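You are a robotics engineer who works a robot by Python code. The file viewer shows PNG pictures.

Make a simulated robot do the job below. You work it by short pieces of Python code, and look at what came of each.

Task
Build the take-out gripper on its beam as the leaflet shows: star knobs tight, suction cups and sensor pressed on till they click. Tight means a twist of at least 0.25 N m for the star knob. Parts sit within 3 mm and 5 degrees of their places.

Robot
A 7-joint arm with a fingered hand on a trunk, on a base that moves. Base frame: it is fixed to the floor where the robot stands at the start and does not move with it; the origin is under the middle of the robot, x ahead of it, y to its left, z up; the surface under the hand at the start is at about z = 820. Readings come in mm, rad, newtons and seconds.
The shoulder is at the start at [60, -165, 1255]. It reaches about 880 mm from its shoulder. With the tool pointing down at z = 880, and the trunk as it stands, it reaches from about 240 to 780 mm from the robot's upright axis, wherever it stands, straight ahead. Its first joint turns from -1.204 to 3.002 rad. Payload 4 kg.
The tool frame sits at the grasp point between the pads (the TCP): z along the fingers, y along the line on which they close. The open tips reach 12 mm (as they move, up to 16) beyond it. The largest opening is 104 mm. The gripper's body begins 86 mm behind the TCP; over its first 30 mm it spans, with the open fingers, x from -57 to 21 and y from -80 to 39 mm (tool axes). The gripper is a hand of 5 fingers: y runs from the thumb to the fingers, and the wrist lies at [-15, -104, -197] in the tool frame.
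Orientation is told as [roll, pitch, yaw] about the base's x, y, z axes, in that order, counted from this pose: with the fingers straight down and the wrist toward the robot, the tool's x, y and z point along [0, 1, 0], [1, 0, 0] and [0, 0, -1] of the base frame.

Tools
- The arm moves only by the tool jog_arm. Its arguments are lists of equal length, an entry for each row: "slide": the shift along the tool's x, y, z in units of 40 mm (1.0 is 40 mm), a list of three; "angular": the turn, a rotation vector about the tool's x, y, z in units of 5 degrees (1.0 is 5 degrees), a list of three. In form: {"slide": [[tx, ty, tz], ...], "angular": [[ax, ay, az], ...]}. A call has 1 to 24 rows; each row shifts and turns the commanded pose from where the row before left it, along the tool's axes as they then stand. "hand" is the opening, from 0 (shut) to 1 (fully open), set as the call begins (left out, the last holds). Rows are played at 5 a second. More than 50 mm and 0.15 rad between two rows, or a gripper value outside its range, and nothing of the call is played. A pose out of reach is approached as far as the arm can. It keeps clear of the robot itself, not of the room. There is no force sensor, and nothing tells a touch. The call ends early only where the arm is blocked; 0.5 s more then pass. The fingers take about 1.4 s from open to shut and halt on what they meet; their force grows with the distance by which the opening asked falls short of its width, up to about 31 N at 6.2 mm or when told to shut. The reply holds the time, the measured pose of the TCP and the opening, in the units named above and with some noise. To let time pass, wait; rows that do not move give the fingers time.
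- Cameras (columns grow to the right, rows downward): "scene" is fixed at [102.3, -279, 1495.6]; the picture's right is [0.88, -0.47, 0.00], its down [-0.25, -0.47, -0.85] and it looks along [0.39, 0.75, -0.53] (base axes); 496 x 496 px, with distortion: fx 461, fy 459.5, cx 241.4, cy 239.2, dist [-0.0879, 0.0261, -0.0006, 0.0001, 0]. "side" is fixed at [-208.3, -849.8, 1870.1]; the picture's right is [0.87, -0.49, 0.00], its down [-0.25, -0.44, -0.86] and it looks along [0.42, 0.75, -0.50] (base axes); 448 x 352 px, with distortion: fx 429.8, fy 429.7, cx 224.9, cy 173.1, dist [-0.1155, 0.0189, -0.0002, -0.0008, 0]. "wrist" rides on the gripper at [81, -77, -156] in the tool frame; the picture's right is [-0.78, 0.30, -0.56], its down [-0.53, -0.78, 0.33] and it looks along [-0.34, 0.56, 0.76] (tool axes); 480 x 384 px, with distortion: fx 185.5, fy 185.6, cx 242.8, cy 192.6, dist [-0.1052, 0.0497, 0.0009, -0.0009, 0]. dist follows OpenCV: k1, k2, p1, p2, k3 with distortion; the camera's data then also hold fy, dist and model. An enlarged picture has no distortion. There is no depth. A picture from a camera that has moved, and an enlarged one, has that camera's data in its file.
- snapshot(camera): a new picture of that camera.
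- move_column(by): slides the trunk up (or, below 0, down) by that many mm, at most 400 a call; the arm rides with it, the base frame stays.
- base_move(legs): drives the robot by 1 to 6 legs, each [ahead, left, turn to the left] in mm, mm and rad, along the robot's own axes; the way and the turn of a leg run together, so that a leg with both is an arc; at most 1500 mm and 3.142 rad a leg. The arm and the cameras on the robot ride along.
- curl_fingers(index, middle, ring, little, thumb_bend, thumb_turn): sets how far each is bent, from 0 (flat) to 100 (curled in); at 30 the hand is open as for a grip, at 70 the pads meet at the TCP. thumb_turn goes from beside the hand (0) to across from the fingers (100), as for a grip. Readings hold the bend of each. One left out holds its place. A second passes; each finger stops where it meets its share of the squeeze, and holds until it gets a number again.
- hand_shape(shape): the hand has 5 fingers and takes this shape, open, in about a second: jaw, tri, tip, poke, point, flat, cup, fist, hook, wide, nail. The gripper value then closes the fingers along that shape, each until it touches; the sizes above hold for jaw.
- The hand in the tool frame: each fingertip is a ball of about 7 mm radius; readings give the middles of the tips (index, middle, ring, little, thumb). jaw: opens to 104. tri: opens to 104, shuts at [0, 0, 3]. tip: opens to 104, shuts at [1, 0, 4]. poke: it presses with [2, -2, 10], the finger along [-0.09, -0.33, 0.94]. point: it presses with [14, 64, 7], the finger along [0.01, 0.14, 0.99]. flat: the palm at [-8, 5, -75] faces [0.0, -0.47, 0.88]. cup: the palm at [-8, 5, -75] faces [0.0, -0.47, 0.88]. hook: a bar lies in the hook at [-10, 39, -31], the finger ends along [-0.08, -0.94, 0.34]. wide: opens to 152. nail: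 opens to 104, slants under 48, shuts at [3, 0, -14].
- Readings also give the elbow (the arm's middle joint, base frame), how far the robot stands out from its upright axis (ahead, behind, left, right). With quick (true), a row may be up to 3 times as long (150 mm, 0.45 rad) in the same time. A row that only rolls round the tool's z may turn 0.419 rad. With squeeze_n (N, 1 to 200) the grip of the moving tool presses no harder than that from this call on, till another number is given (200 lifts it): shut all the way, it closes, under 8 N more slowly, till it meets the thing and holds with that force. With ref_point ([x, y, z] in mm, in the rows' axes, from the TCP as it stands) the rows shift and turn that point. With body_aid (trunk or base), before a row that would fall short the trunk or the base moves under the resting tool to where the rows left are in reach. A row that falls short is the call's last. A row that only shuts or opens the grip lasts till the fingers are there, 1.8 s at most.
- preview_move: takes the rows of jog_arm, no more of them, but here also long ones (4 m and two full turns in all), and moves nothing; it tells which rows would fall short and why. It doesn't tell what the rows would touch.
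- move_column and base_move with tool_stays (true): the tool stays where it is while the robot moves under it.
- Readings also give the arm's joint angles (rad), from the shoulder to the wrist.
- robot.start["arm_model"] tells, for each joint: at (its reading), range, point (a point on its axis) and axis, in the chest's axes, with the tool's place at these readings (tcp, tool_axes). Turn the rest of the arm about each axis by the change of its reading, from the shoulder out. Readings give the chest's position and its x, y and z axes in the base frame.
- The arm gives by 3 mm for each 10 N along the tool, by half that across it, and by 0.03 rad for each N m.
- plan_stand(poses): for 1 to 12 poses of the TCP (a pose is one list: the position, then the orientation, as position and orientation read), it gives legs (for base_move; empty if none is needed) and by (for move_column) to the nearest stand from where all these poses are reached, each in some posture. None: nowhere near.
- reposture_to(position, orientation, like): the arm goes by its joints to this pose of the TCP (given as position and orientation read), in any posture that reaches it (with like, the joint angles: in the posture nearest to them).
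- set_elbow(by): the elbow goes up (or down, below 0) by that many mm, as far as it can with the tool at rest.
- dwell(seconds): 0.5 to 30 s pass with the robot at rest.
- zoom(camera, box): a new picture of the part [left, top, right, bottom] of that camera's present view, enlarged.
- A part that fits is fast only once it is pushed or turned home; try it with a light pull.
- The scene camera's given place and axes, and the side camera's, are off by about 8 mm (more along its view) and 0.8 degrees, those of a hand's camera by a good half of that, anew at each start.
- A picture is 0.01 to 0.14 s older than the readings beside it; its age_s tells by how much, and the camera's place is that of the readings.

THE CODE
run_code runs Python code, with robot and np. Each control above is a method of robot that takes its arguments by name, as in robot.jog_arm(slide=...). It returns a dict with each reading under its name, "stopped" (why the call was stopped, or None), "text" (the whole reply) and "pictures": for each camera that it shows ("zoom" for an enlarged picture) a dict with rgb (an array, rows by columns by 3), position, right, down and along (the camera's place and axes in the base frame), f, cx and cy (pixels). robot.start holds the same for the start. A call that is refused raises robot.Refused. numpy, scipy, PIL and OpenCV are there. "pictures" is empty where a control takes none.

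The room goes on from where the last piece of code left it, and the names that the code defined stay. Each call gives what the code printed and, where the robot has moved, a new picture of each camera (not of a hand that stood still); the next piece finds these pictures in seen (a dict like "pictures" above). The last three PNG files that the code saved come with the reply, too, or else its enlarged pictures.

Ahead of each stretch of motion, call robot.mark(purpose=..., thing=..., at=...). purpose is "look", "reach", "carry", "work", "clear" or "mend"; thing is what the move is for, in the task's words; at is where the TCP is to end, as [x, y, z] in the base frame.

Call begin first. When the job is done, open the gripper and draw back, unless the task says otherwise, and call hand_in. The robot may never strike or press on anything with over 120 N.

Request:
begin()

```text
The code runs in /workdir/runs/start0.
time_s: 0.0
position: [607.4, 56.7, 1094.0]
orientation: [0.001, 0.003, 0.0]
gripper_width: 103.6
shape: jaw
bend: [30.0, 30.0, 30.0, 30.0, 30.0, 97.0]
fingertips: [[5.5, 58.3, 2.8], [-10.9, 58.7, 4.0], [-28.7, 59.0, 0.4], [-43.0, 56.3, -19.0], [0.1, -58.9, 2.2]]
joint angles: [1.143, 0.152, -0.883, 1.606, 0.483, -1.803, 0.911]
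elbow: [369.5, -201.3, 1126.9]
trunk travel left (down, up): [-750.0, 160.0]
robot x, y, heading: [2.3, -1.5, -0.004]
stands out: [684.0, 240.0, 240.0, 273.0]
chest position: [4.1, -0.9, 1255.4]
chest axes: [[1.0, 0.0, -0.0031], [0.0, 1.0, 0.0011], [0.0031, -0.0011, 1.0]]
at 0 s; pictures: scene, wrist, side
```

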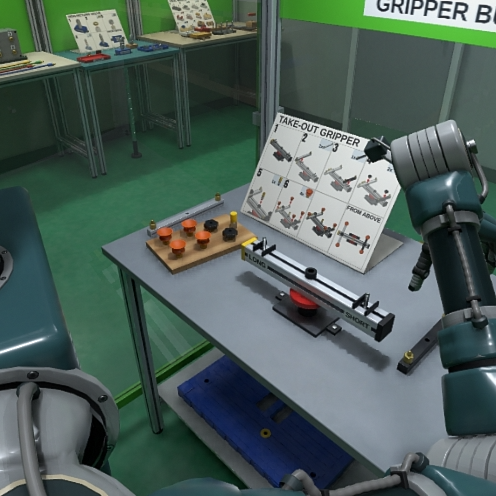

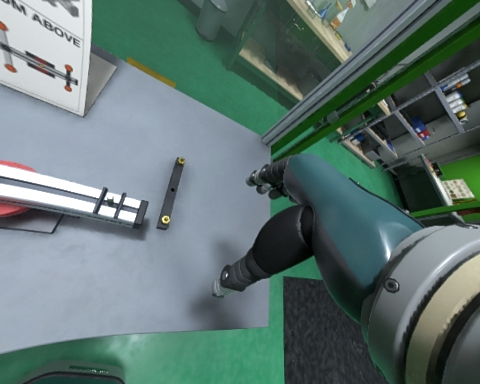

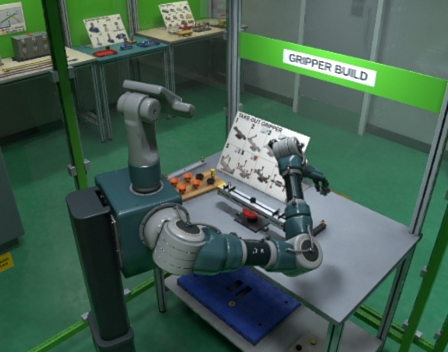

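```python
import numpy as np, cv2
from PIL import Image
print(robot.start.keys())
print(robot.start['arm_model'])
r=robot.zoom(camera='scene',box=[235,105,410,280])
p=r['pictures']['zoom']; print({k:(v if k!='rgb' else v.shape) for k,v in p.items()})
Image.fromarray(p['rgb']).save('z1.png')
r=robot.zoom(camera='scene',box=[135,175,265,305]); Image.fromarray(r['pictures']['zoom']['rgb']).save('z2.png')
r=robot.zoom(camera='scene',box=[230,215,450,400]); Image.fromarray(r['pictures']['zoom']['rgb']).save('z3.png')
```

```text
dict_keys(['stopped', 'text', 'time_s', 'position', 'orientation', 'gripper_width', 'shape', 'bend', 'fingertips', 'joint angles', 'elbow', 'trunk travel left (down, up)', 'robot x, y, heading', 'stands out', 'chest position', 'chest axes', 'pictures', 'arm_model'])
{'at': [1.14389, 0.15167, -0.88331, 1.605, 0.48293, -1.80258, 0.91071], 'range': [[-1.15192, 2.96706], [-0.40143, 2.56563], [-2.56563, 2.56563], [0.03491, 2.51327], [-2.86234, 2.86234], [-2.00713, 2.00713], [-3.00197, 3.00197]], 'point': [[56.1, -93.7, 0.2], [56.1, -163.7, 0.3], [148.0, -179.1, -41.2], [369.8, -199.9, -127.3], [422.5, -123.6, -79.4], [495.7, 43.8, 38.8], [529.0, 43.7, -5.0]], 'axis': [[0.0, -1.0, 0.0011], [-0.4112, -0.001, -0.9116], [0.9011, -0.1515, -0.4063], [0.2304, -0.6265, 0.7446], [0.3364, 0.7693, 0.5432], [0.6281, -0.6131, 0.4792], [0.6057, -0.0015, -0.7957]], 'slides': [False, False, False, False, False, False, False], 'tcp': [601.1, 58.4, -158.0], 'tool_axes': [[0.0008, 1.0, -0.0013], [1.0, -0.0008, 0.0048], [0.0048, -0.0013, -1.0]]}
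{'position': array([ 102.3, -279. , 1495.6]), 'right': array([ 0.8846, -0.4663,  0.    ]), 'down': array([-0.2491, -0.4725, -0.8454]), 'along': array([ 0.3942,  0.7478, -0.5342]), 'f': 1280.3, 'cx': 18.3, 'cy': 380.6, 'age_s': 0.03, 'rgb': (496, 496, 3)}
at 0 s; pictures: z1.png, z2.png, z3.png
```

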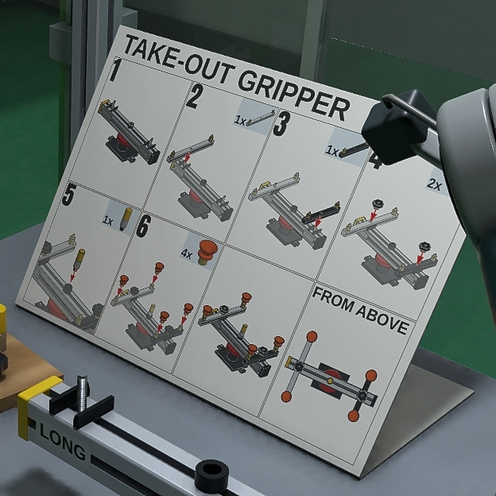

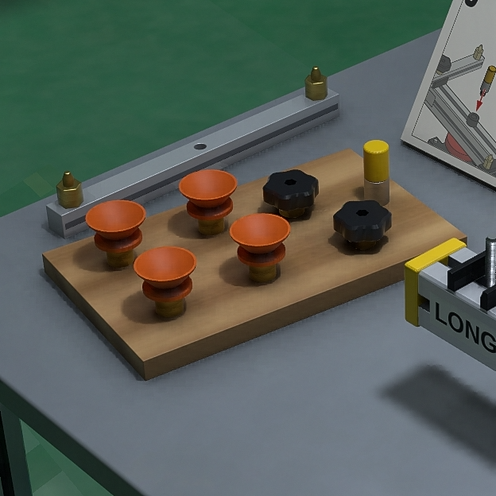

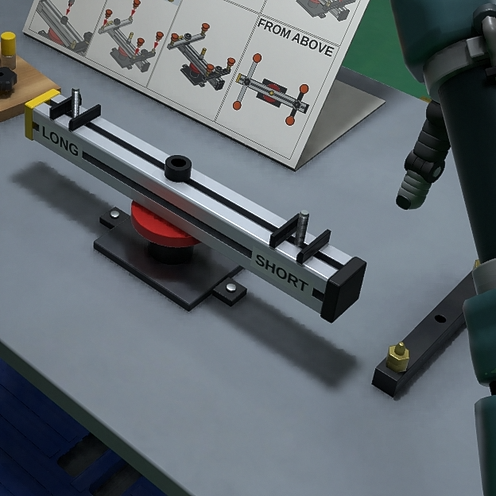

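```python
def Z(cam,box,name,scale=2):
    r=robot.zoom(camera=cam,box=box); p=r['pictures']['zoom']
    im=Image.fromarray(p['rgb']); 
    if scale!=1: im=im.resize((im.width*scale,im.height*scale),Image.BICUBIC)
    im.save(name); return p
Z('scene',[260,115,345,200],'z1.png')
Z('scene',[315,135,400,220],'z2.png')
Z('scene',[240,160,325,245],'z3.png')
```

```text
at 0 s; pictures: z1.png, z2.png, z3.png
```

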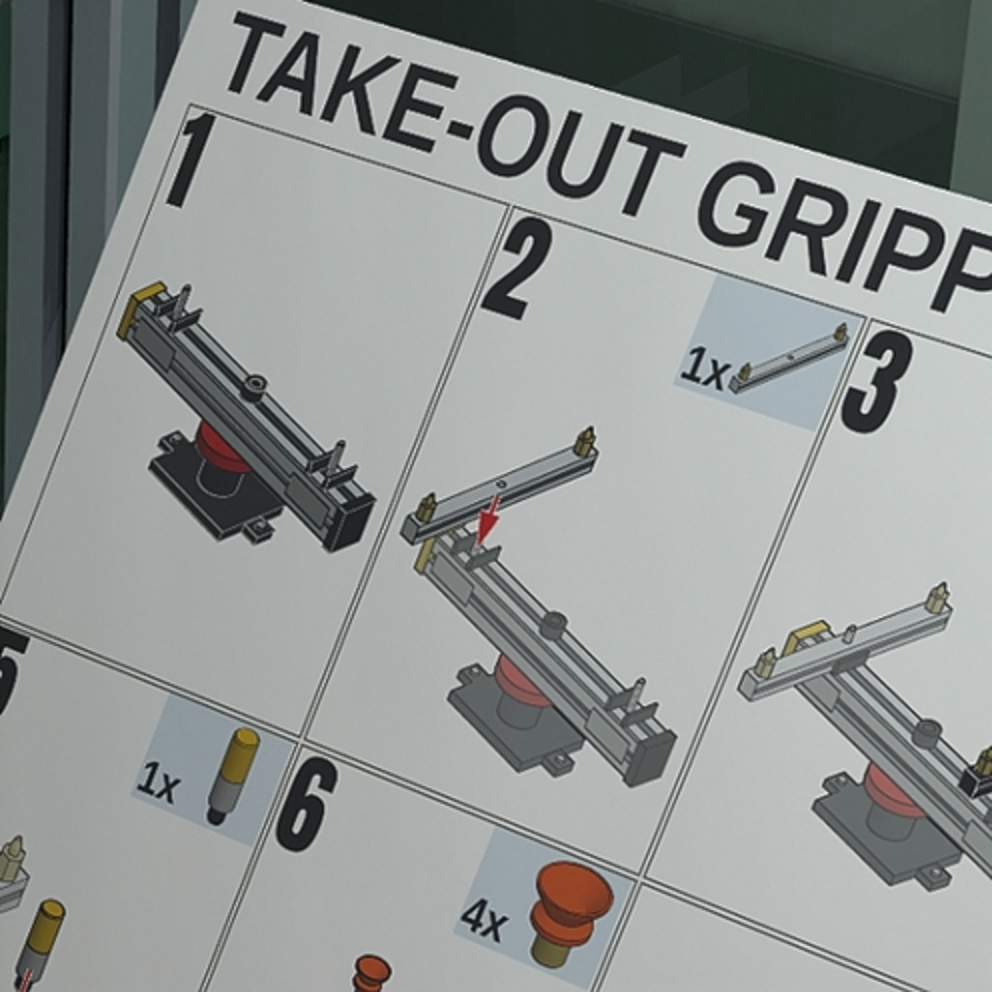

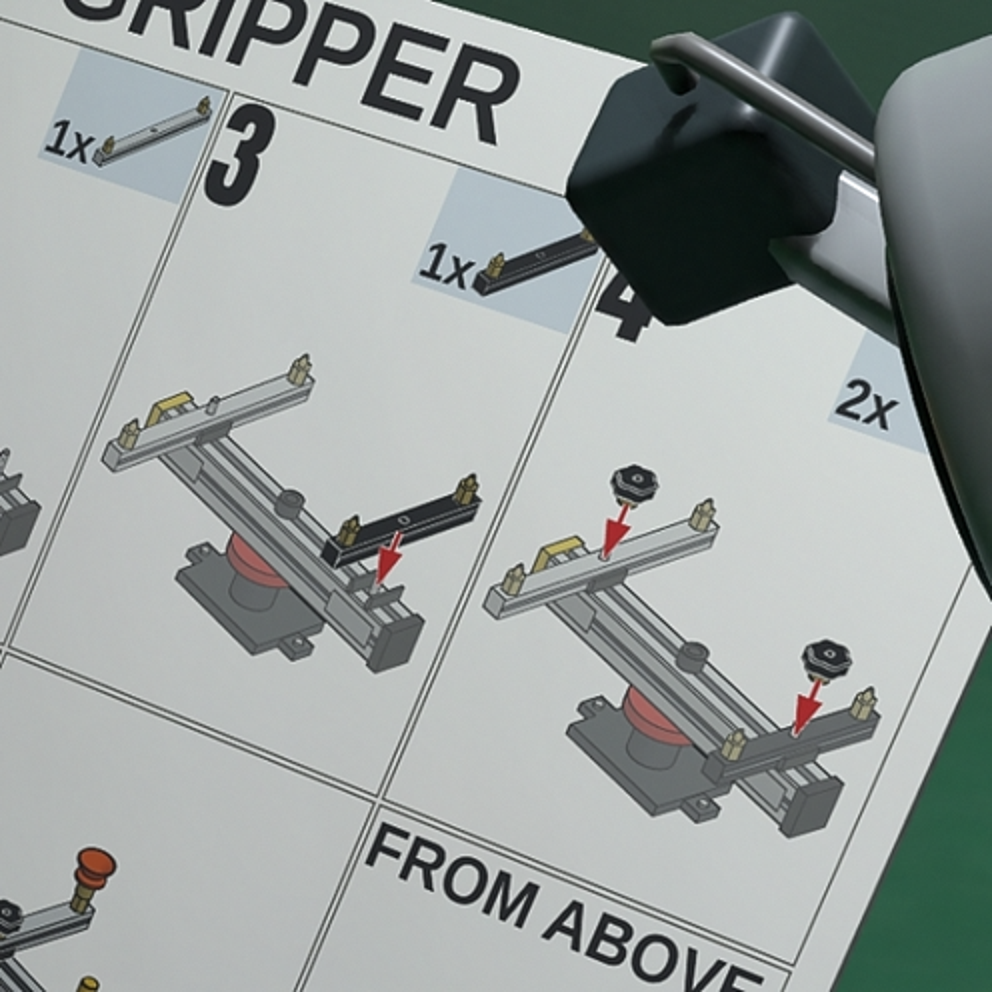

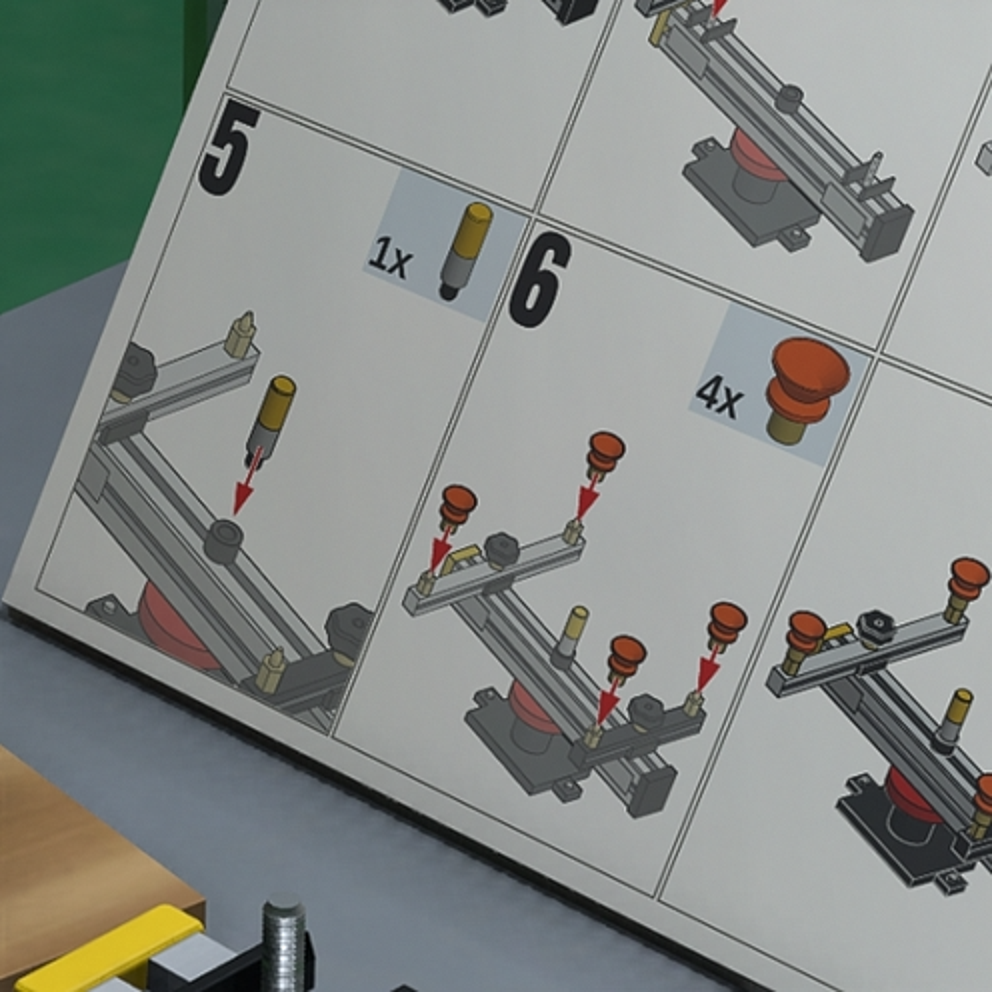

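```python
Z('scene',[298,190,383,275],'z1.png')
Z('side',[160,120,340,280],'z2.png')
Z('wrist',[0,0,240,260],'z3.png')
```

```text
at 0 s; pictures: z1.png, z2.png, z3.png
```

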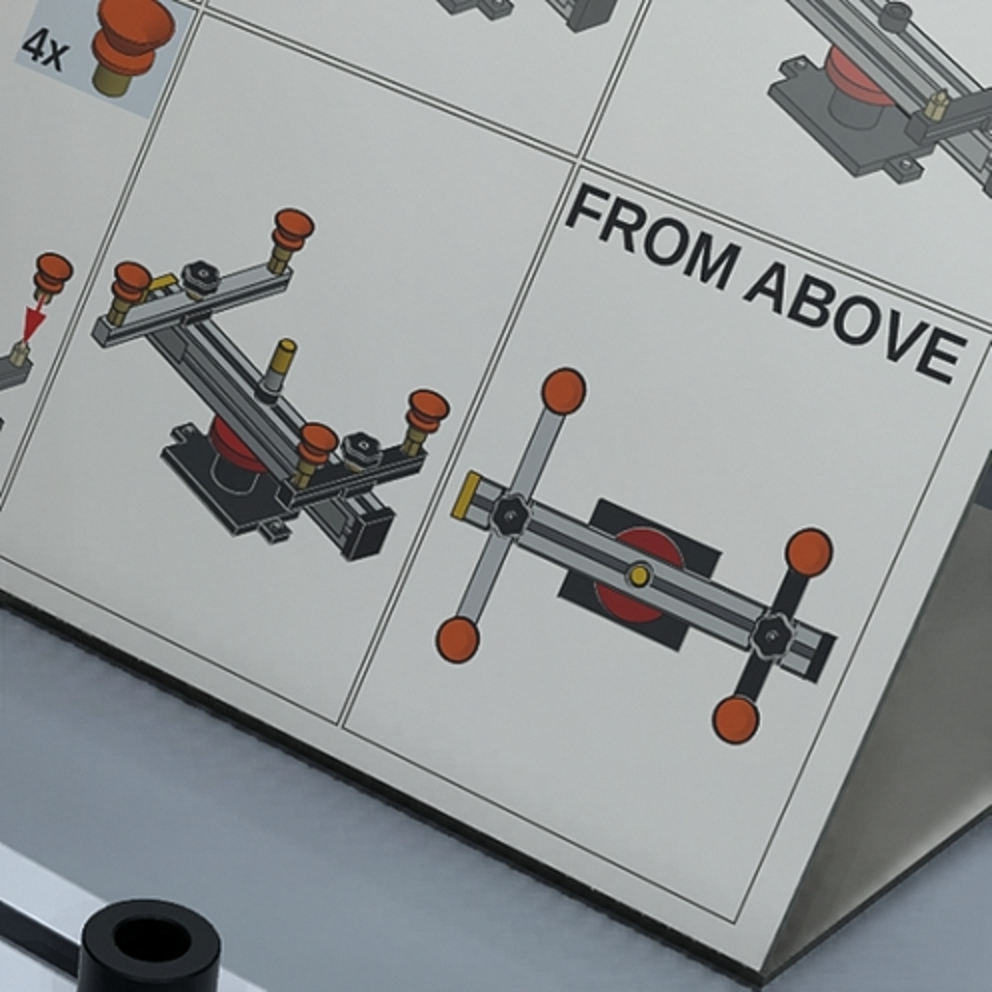

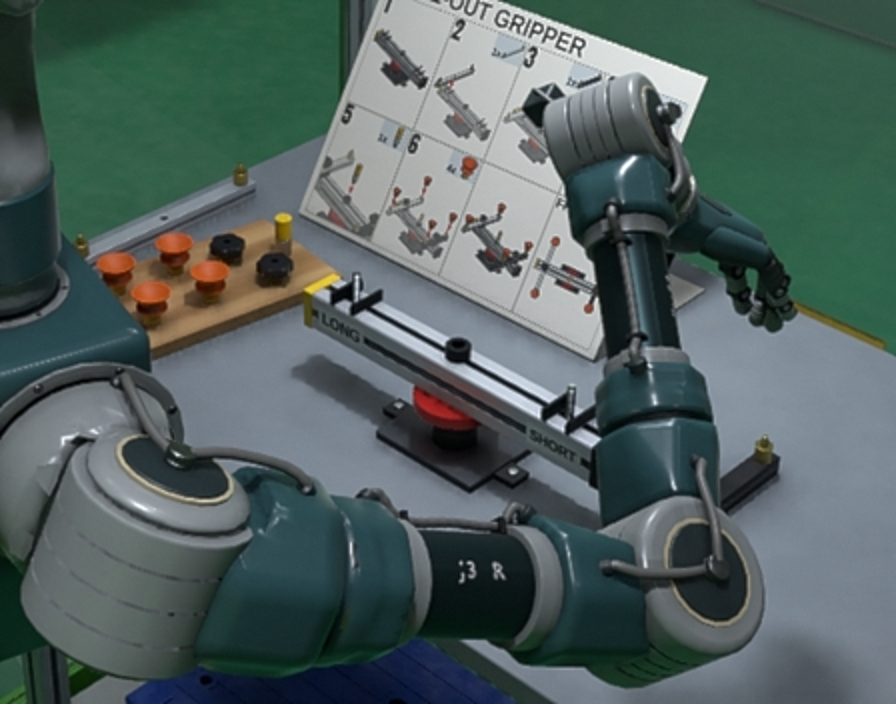

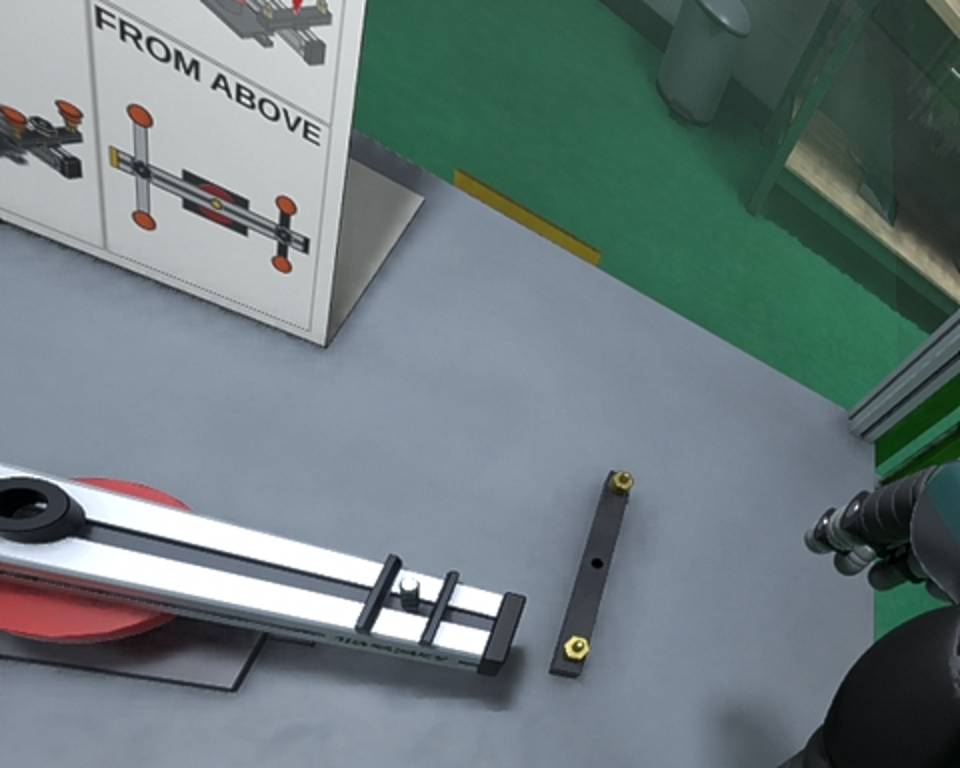

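```python
from PIL import ImageDraw
from scipy.spatial.transform import Rotation as Rot
PICS={}
def ZZ(cam,box,key,name=None,scale=2,grid=True):
    r=robot.zoom(camera=cam,box=[int(b) for b in box]); p=dict(r['pictures']['zoom']); p['cam']=cam
    p['tcp']=np.array(r['position']) if 'position' in r else None
    p['ori']=np.array(r['orientation']) if 'orientation' in r else None
    p['scale']=scale
    PICS[key]=p
    if name: show(p,name,scale,grid)
    return p
def show(p,name,scale=2,grid=True,pts=None):
    im=Image.fromarray(p['rgb']); im=im.resize((im.width*scale,im.height*scale),Image.BICUBIC)
    d=ImageDraw.Draw(im)
    if grid:
        for x in range(0,im.width,100):
            d.line([(x,0),(x,8)],fill=(255,255,0)); d.text((x+2,8),str(x),fill=(255,255,0))
        for y in range(0,im.height,100):
            d.line([(0,y),(8,y)],fill=(255,255,0)); d.text((10,y),str(y),fill=(255,255,0))
    if pts is not None:
        for (u,v) in pts:
            d.line([(u-5,v),(u+5,v)],fill=(255,0,255)); d.line([(u,v-5),(u,v+5)],fill=(255,0,255))
    im.save(name)
r=robot.zoom(camera='scene',box=[140,195,223,278]); print(r.keys()); print(r['text'])
ZZ('scene',[140,190,223,273],'s_tray1','z1.png')
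ZZ('scene',[195,185,278,268],'s_tray2','z2.png')
ZZ('scene',[275,250,358,333],'s_mid','z3.png')
```

```text
dict_keys(['stopped', 'text', '5.92 times; it has an f, cx and cy of its own', 'pictures'])
5.92 times; it has an f, cx and cy of its own
at 0 s; pictures: z1.png, z2.png, z3.png
```

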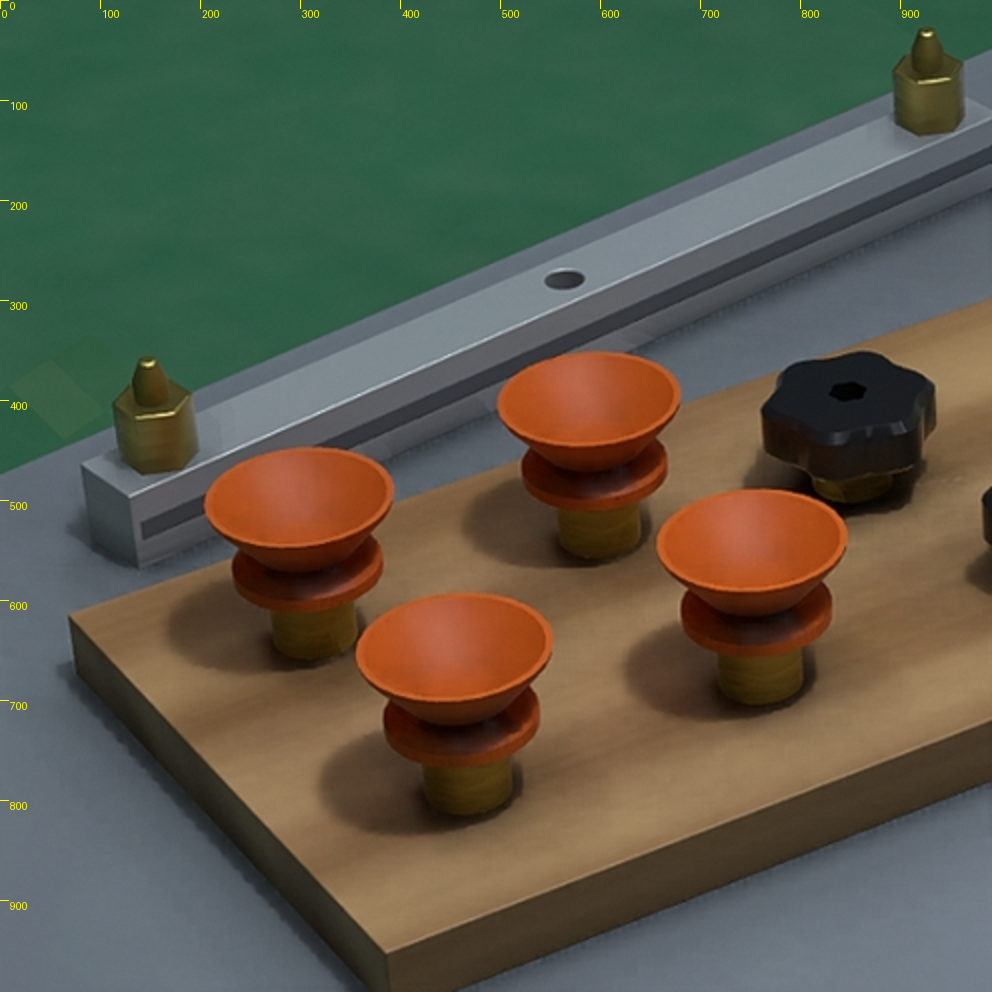

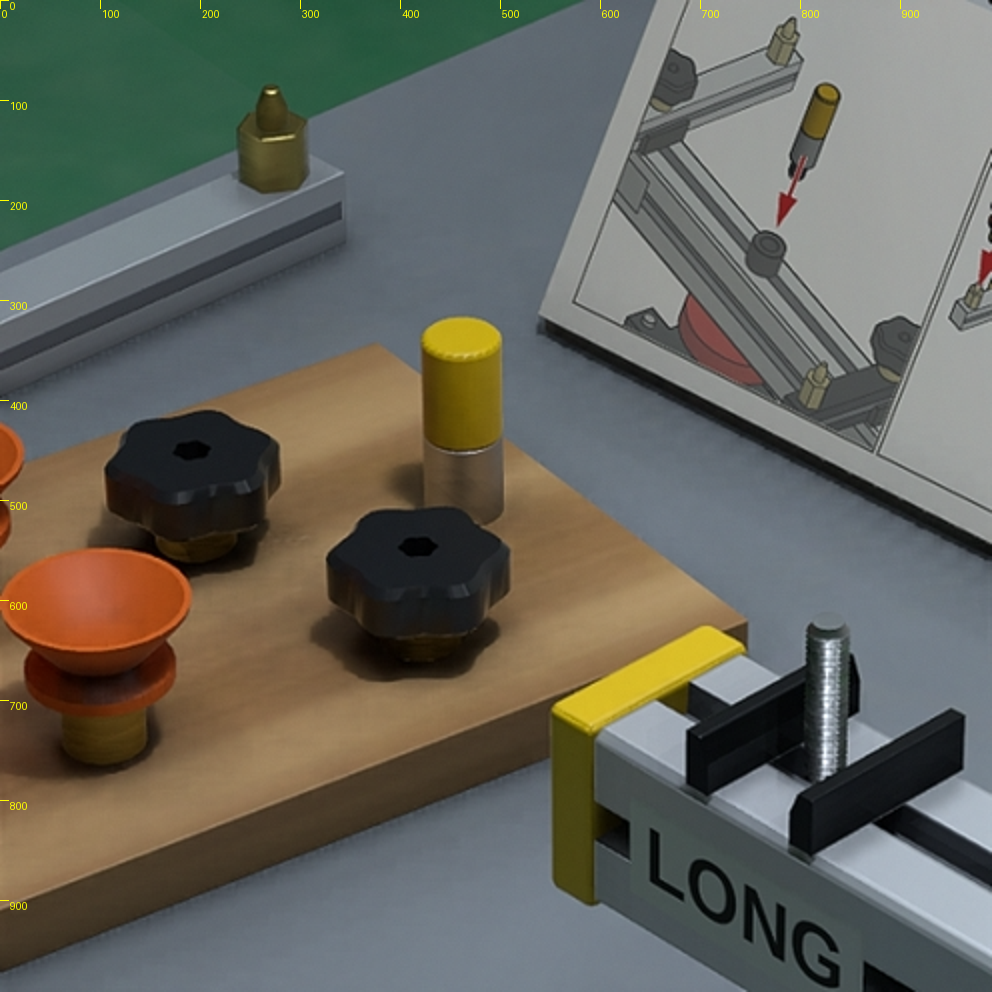

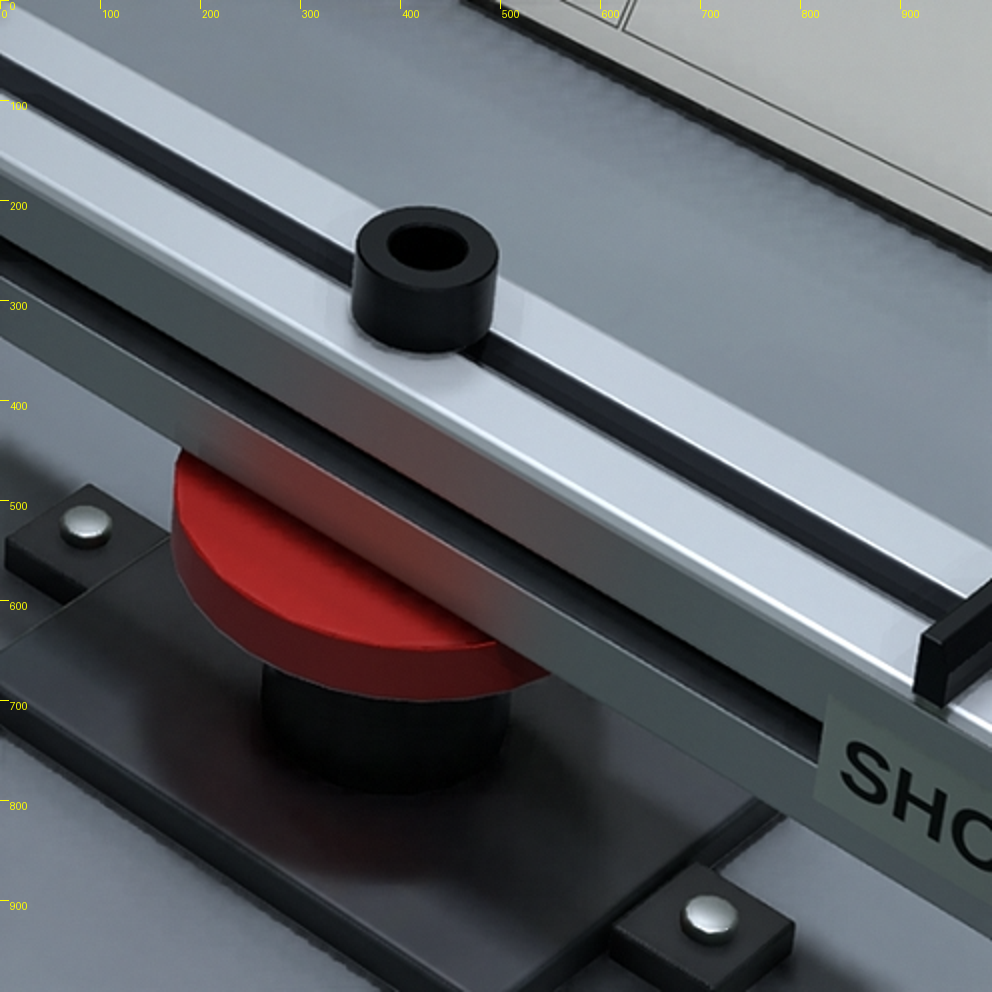

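```python
ZZ('scene',[335,275,418,358],'s_short','z1.png')
ZZ('scene',[375,300,458,383],'s_sbar','z2.png')
ZZ('wrist',[85,145,205,241],'w0_a','z3.png')
```

```text
at 0 s; pictures: z1.png, z2.png, z3.png
```

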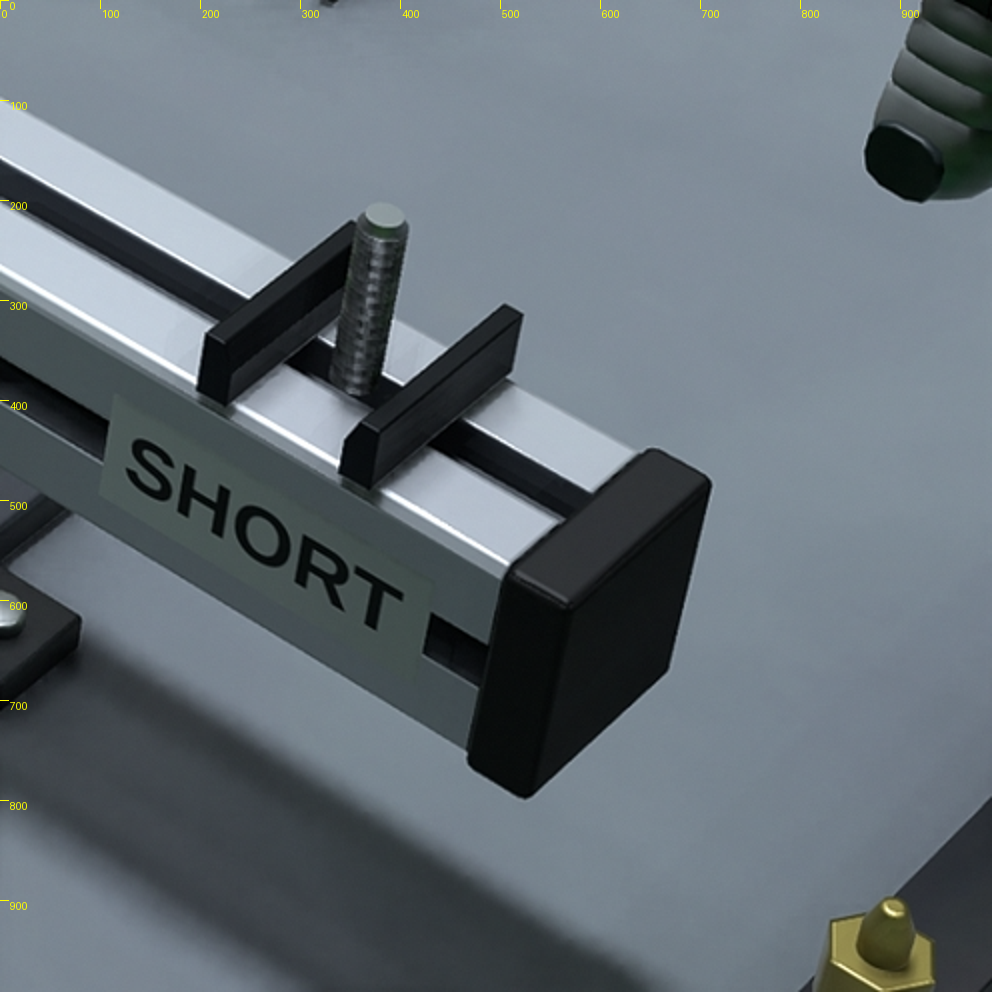

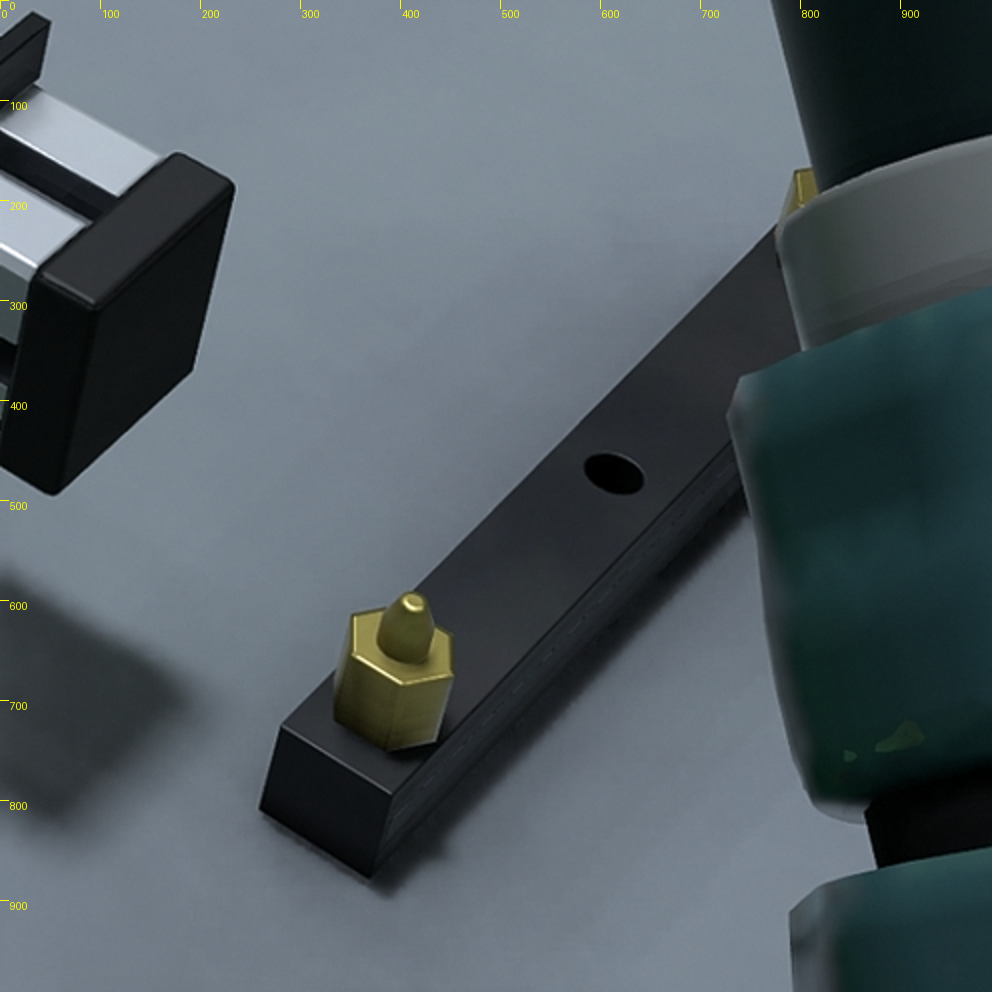

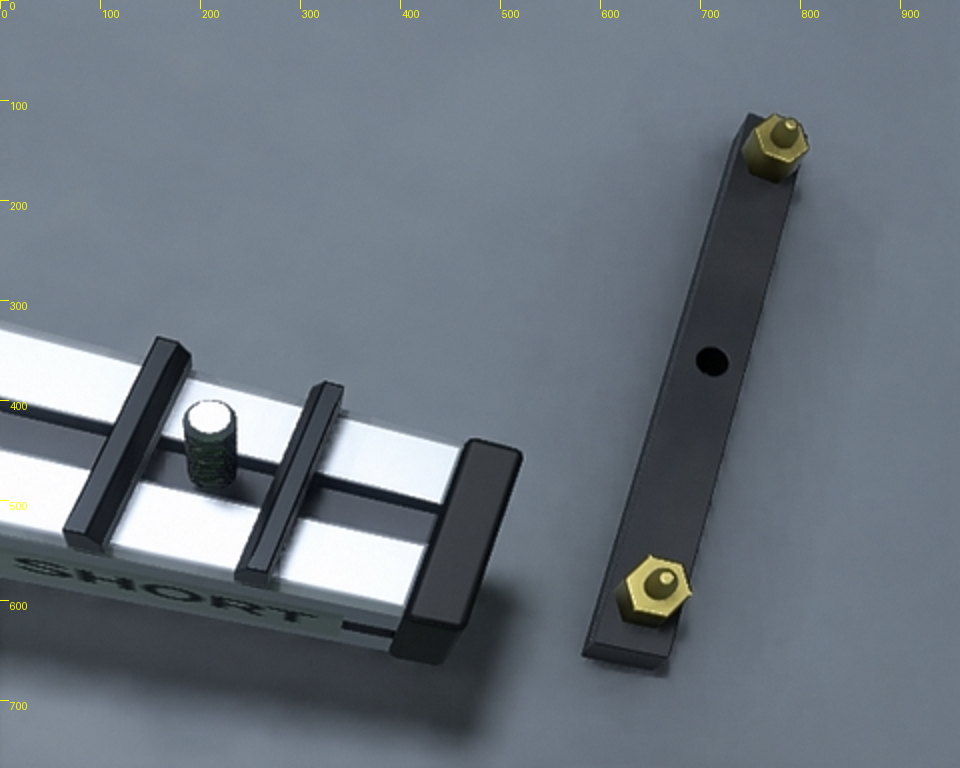

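```python
ZZ('side',[165,145,240,204],'d_tray','z1.png')
ZZ('side',[210,170,285,229],'d_beam','z2.png')
ZZ('side',[260,190,335,249],'d_short','z3.png')
```

```text
at 0 s; pictures: z1.png, z2.png, z3.png
```

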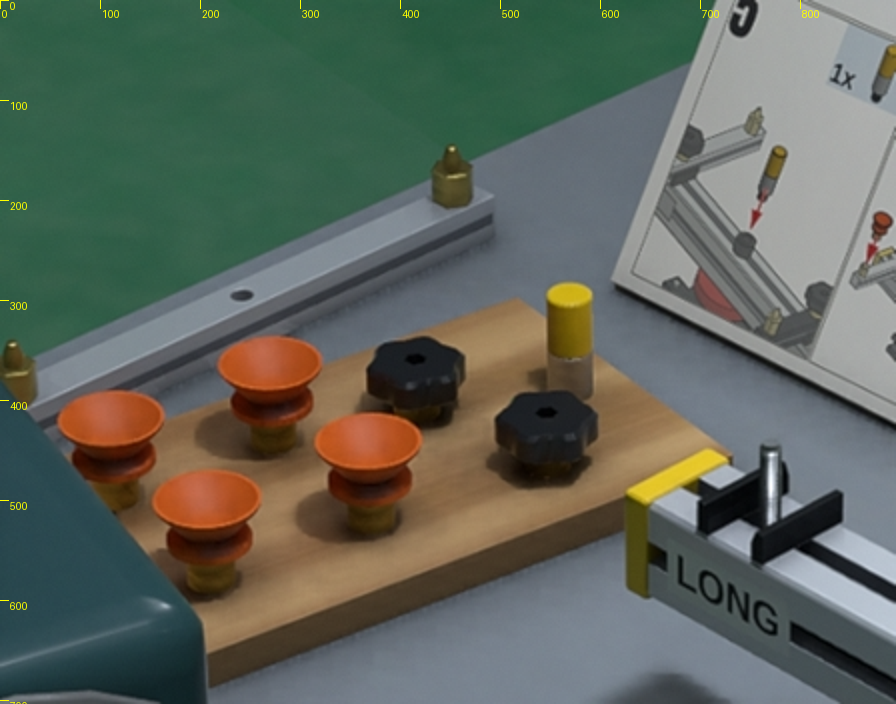

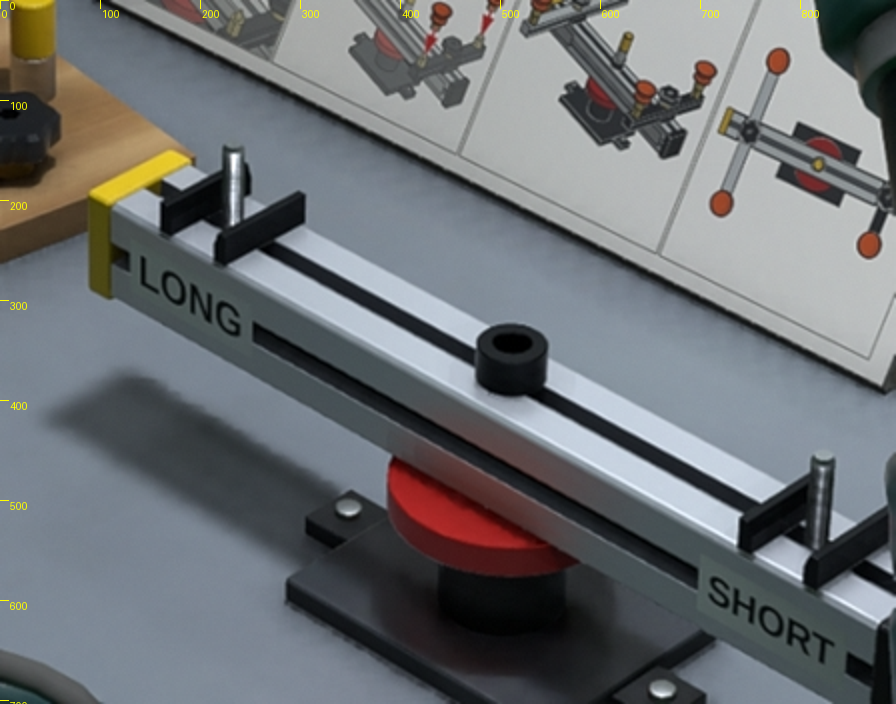

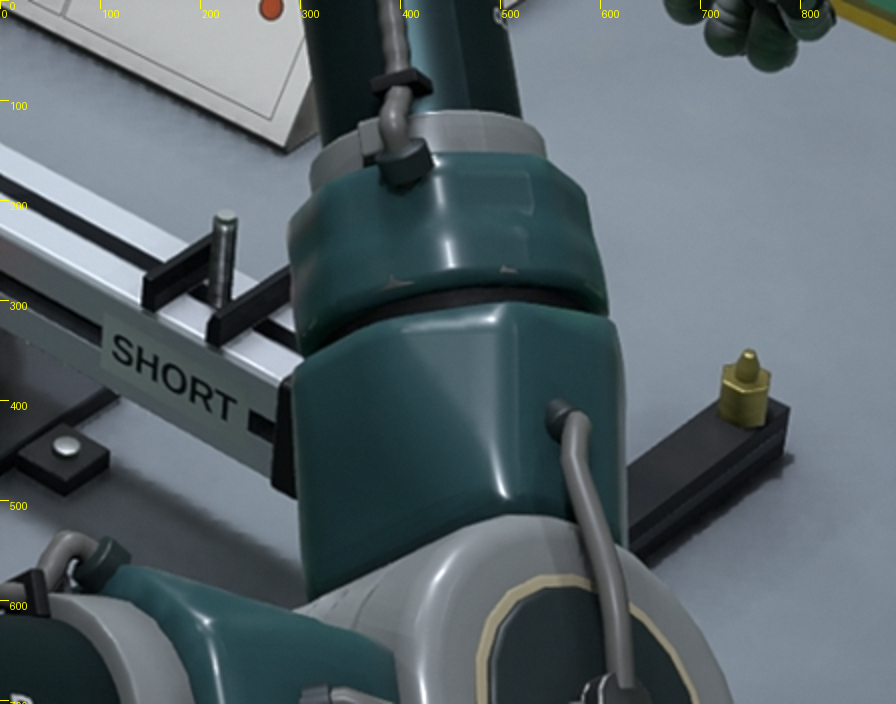

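```python
R0=np.array([[0,1,0],[1,0,0],[0,0,-1.]]).T
def ori2R(o): return Rot.from_euler('xyz',o).as_matrix()@R0
def R2ori(R): return Rot.from_matrix(R@R0.T).as_euler('xyz')
def camR(p): 
    M=np.stack([p['right'],p['down'],p['along']],1); U,_,Vt=np.linalg.svd(M); return U@Vt
def nrm(p,u,v):
    s=p.get('scale',2)
    x=(u+0.5)/s-0.5; y=(v+0.5)/s-0.5
    return np.array([(x-p['cx'])/p['f'],(y-p['cy'])/p['f'],1.0])
def ray(key,u,v):
    p=PICS[key]; d=camR(p)@nrm(p,u,v); return np.array(p['position']),d/np.linalg.norm(d)
def atz(key,u,v,z):
    o,d=ray(key,u,v); return o+d*(z-o[2])/d[2]
def tri(obs):
    A=np.zeros((3,3));b=np.zeros(3); rs=[ray(*o) for o in obs]
    for o,d in rs:
        M=np.eye(3)-np.outer(d,d);A+=M;b+=M@o
    X=np.linalg.solve(A,b); return X,[round(float(np.linalg.norm(np.cross(X-o,d))),1) for o,d in rs]
np.set_printoptions(precision=1,suppress=True,linewidth=150)
OBS={
 'studS':[('s_short',385,215),('w0_a',209,417),('d_beam',823,456),('d_short',225,215)],
 'sb_hole':[('s_sbar',614,473),('w0_a',712,361)],
 'sb_near':[('s_sbar',413,601),('w0_a',667,578)],
 'sb_far':[('d_short',749,354),('w0_a',790,125)],
 'sb_c1':[('s_sbar',259,808),('w0_a',582,655)],
 'studL':[('s_tray2',827,622),('d_tray',770,443),('d_beam',233,148)],
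 'sock':[('s_mid',427,246),('d_beam',512,343)],
 'lb_hole':[('s_tray1',564,279),('d_tray',241,295)],
 'lb_near':[('s_tray1',148,361),('d_tray',12,343)],
 'lb_far':[('s_tray1',926,33),('s_tray2',271,90),('d_tray',451,149)],
 'knobA':[('s_tray2',191,450),('s_tray1',848,391),('d_tray',415,359)],
 'knobB':[('s_tray2',418,546),('d_tray',546,412)],
 'sens':[('s_tray2',462,337),('d_tray',569,295)],
 'cup1':[('s_tray1',299,497),('d_tray',111,418)],
 'cup2':[('s_tray1',454,647),('d_tray',207,498)],
 'cup3':[('s_tray1',589,398),('d_tray',269,362)],
 'cup4':[('s_tray1',752,539),('d_tray',368,440)],
}
for k,o in OBS.items(): print(k,*tri(o))
for k,(u,v) in {'lb bottom':(138,566),'tray bottom':(76,673)}.items(): print(k,atz('s_tray1',u,v,820))
print(atz('s_sbar',259,808,820),atz('s_sbar',371,877,820),atz('s_tray2',345,243,820), atz('s_tray2',540,330,820))
print(PICS['w0_a']['position'],camR(PICS['w0_a']))
```

```text
studS [606.9 193.4 962.4] [5.9, 1.7, 2.5, 2.4]
sb_hole [720.  124.  852.8] [5.6, 5.6]
sb_near [649.3 104.6 875.3] [4.6, 4.6]
sb_far [790.3 146.8 869.5] [1.1, 1.1]
sb_c1 [632.6 109.7 831.6] [4.2, 4.2]
studL [580.2 516.5 911.5] [4.8, 1.9, 2.9]
sock [571.3 315.7 946.5] [3.5, 3.5]
lb_hole [489.  780.  870.5] [4.2, 4.2]
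lb_near [383.2 758.4 888.6] [3.3, 3.3]
lb_far [522.9 648.6 987.2] [2.5, 2.6, 5.1]
knobA [527.3 703.  871. ] [2.7, 2.7, 5.4]
knobB [662.  859.8 722.9] [3.5, 3.5]
sens [ 426.9  372.9 1088.4] [3.8, 3.8]
cup1 [394.2 690.2 887.3] [3.0, 3.0]
cup2 [409.  638.7 874.9] [2.5, 2.5]
cup3 [466.3 705.4 883.7] [3.5, 3.5]
cup4 [493.  678.  854.9] [3.1, 3.1]
lb bottom [384.6 791.7 820. ]
tray bottom [357.7 754.4 820. ]
[645.8 114.3 820. ] [651.5  94.8 820. ] [644.7 867.4 820. ] [668.  802.2 820. ]
[ 529.9  138.5 1249.4] [[ 0.3 -0.8  0.6]
 [-0.8 -0.5 -0.3]
 [ 0.6 -0.3 -0.8]]
at 0 s; pictures: none, as the robot has not moved
```

```python
np.set_printoptions(precision=4,suppress=True,linewidth=150)
for i in range(4):
    r=robot.snapshot(camera='wrist'); p=r['pictures']['wrist']
    print(r.keys() if i==0 else '', p['position'],p['right'],p['along'])
print({k:v for k,v in p.items() if k!='rgb'})
ZZ('scene',[0,200,296,496],'s_floor','z1.png')
ZZ('side',[0,0,448,352],'d_all','z2.png')
ZZ('wrist',[190,130,350,320],'w0_f','z3.png')
```

```text
dict_keys(['stopped', 'text', 'taken', 'pictures']) [ 529.9  138.5 1249.4] [ 0.2971 -0.7762  0.556 ] [ 0.5548 -0.3336 -0.7622]
 [ 529.9  138.5 1249.4] [ 0.2971 -0.7762  0.556 ] [ 0.5548 -0.3336 -0.7622]
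 [ 529.9  138.5 1249.4] [ 0.2971 -0.7762  0.556 ] [ 0.5548 -0.3336 -0.7622]
 [ 529.9  138.5 1249.4] [ 0.2971 -0.7762  0.556 ] [ 0.5548 -0.3336 -0.7622]
{'position': array([ 529.9,  138.5, 1249.4]), 'right': array([ 0.2971, -0.7762,  0.556 ]), 'down': array([-0.7771, -0.5349, -0.3316]), 'along': array([ 0.5548, -0.3336, -0.7622]), 'f': 185.5, 'cx': 242.8, 'cy': 192.6, 'fy': 185.6, 'dist': array([-0.1052,  0.0497,  0.0009, -0.0009,  0.    ]), 'model': 'radial', 'age_s': 0.047}
at 0 s; pictures: z1.png, z2.png, z3.png
```

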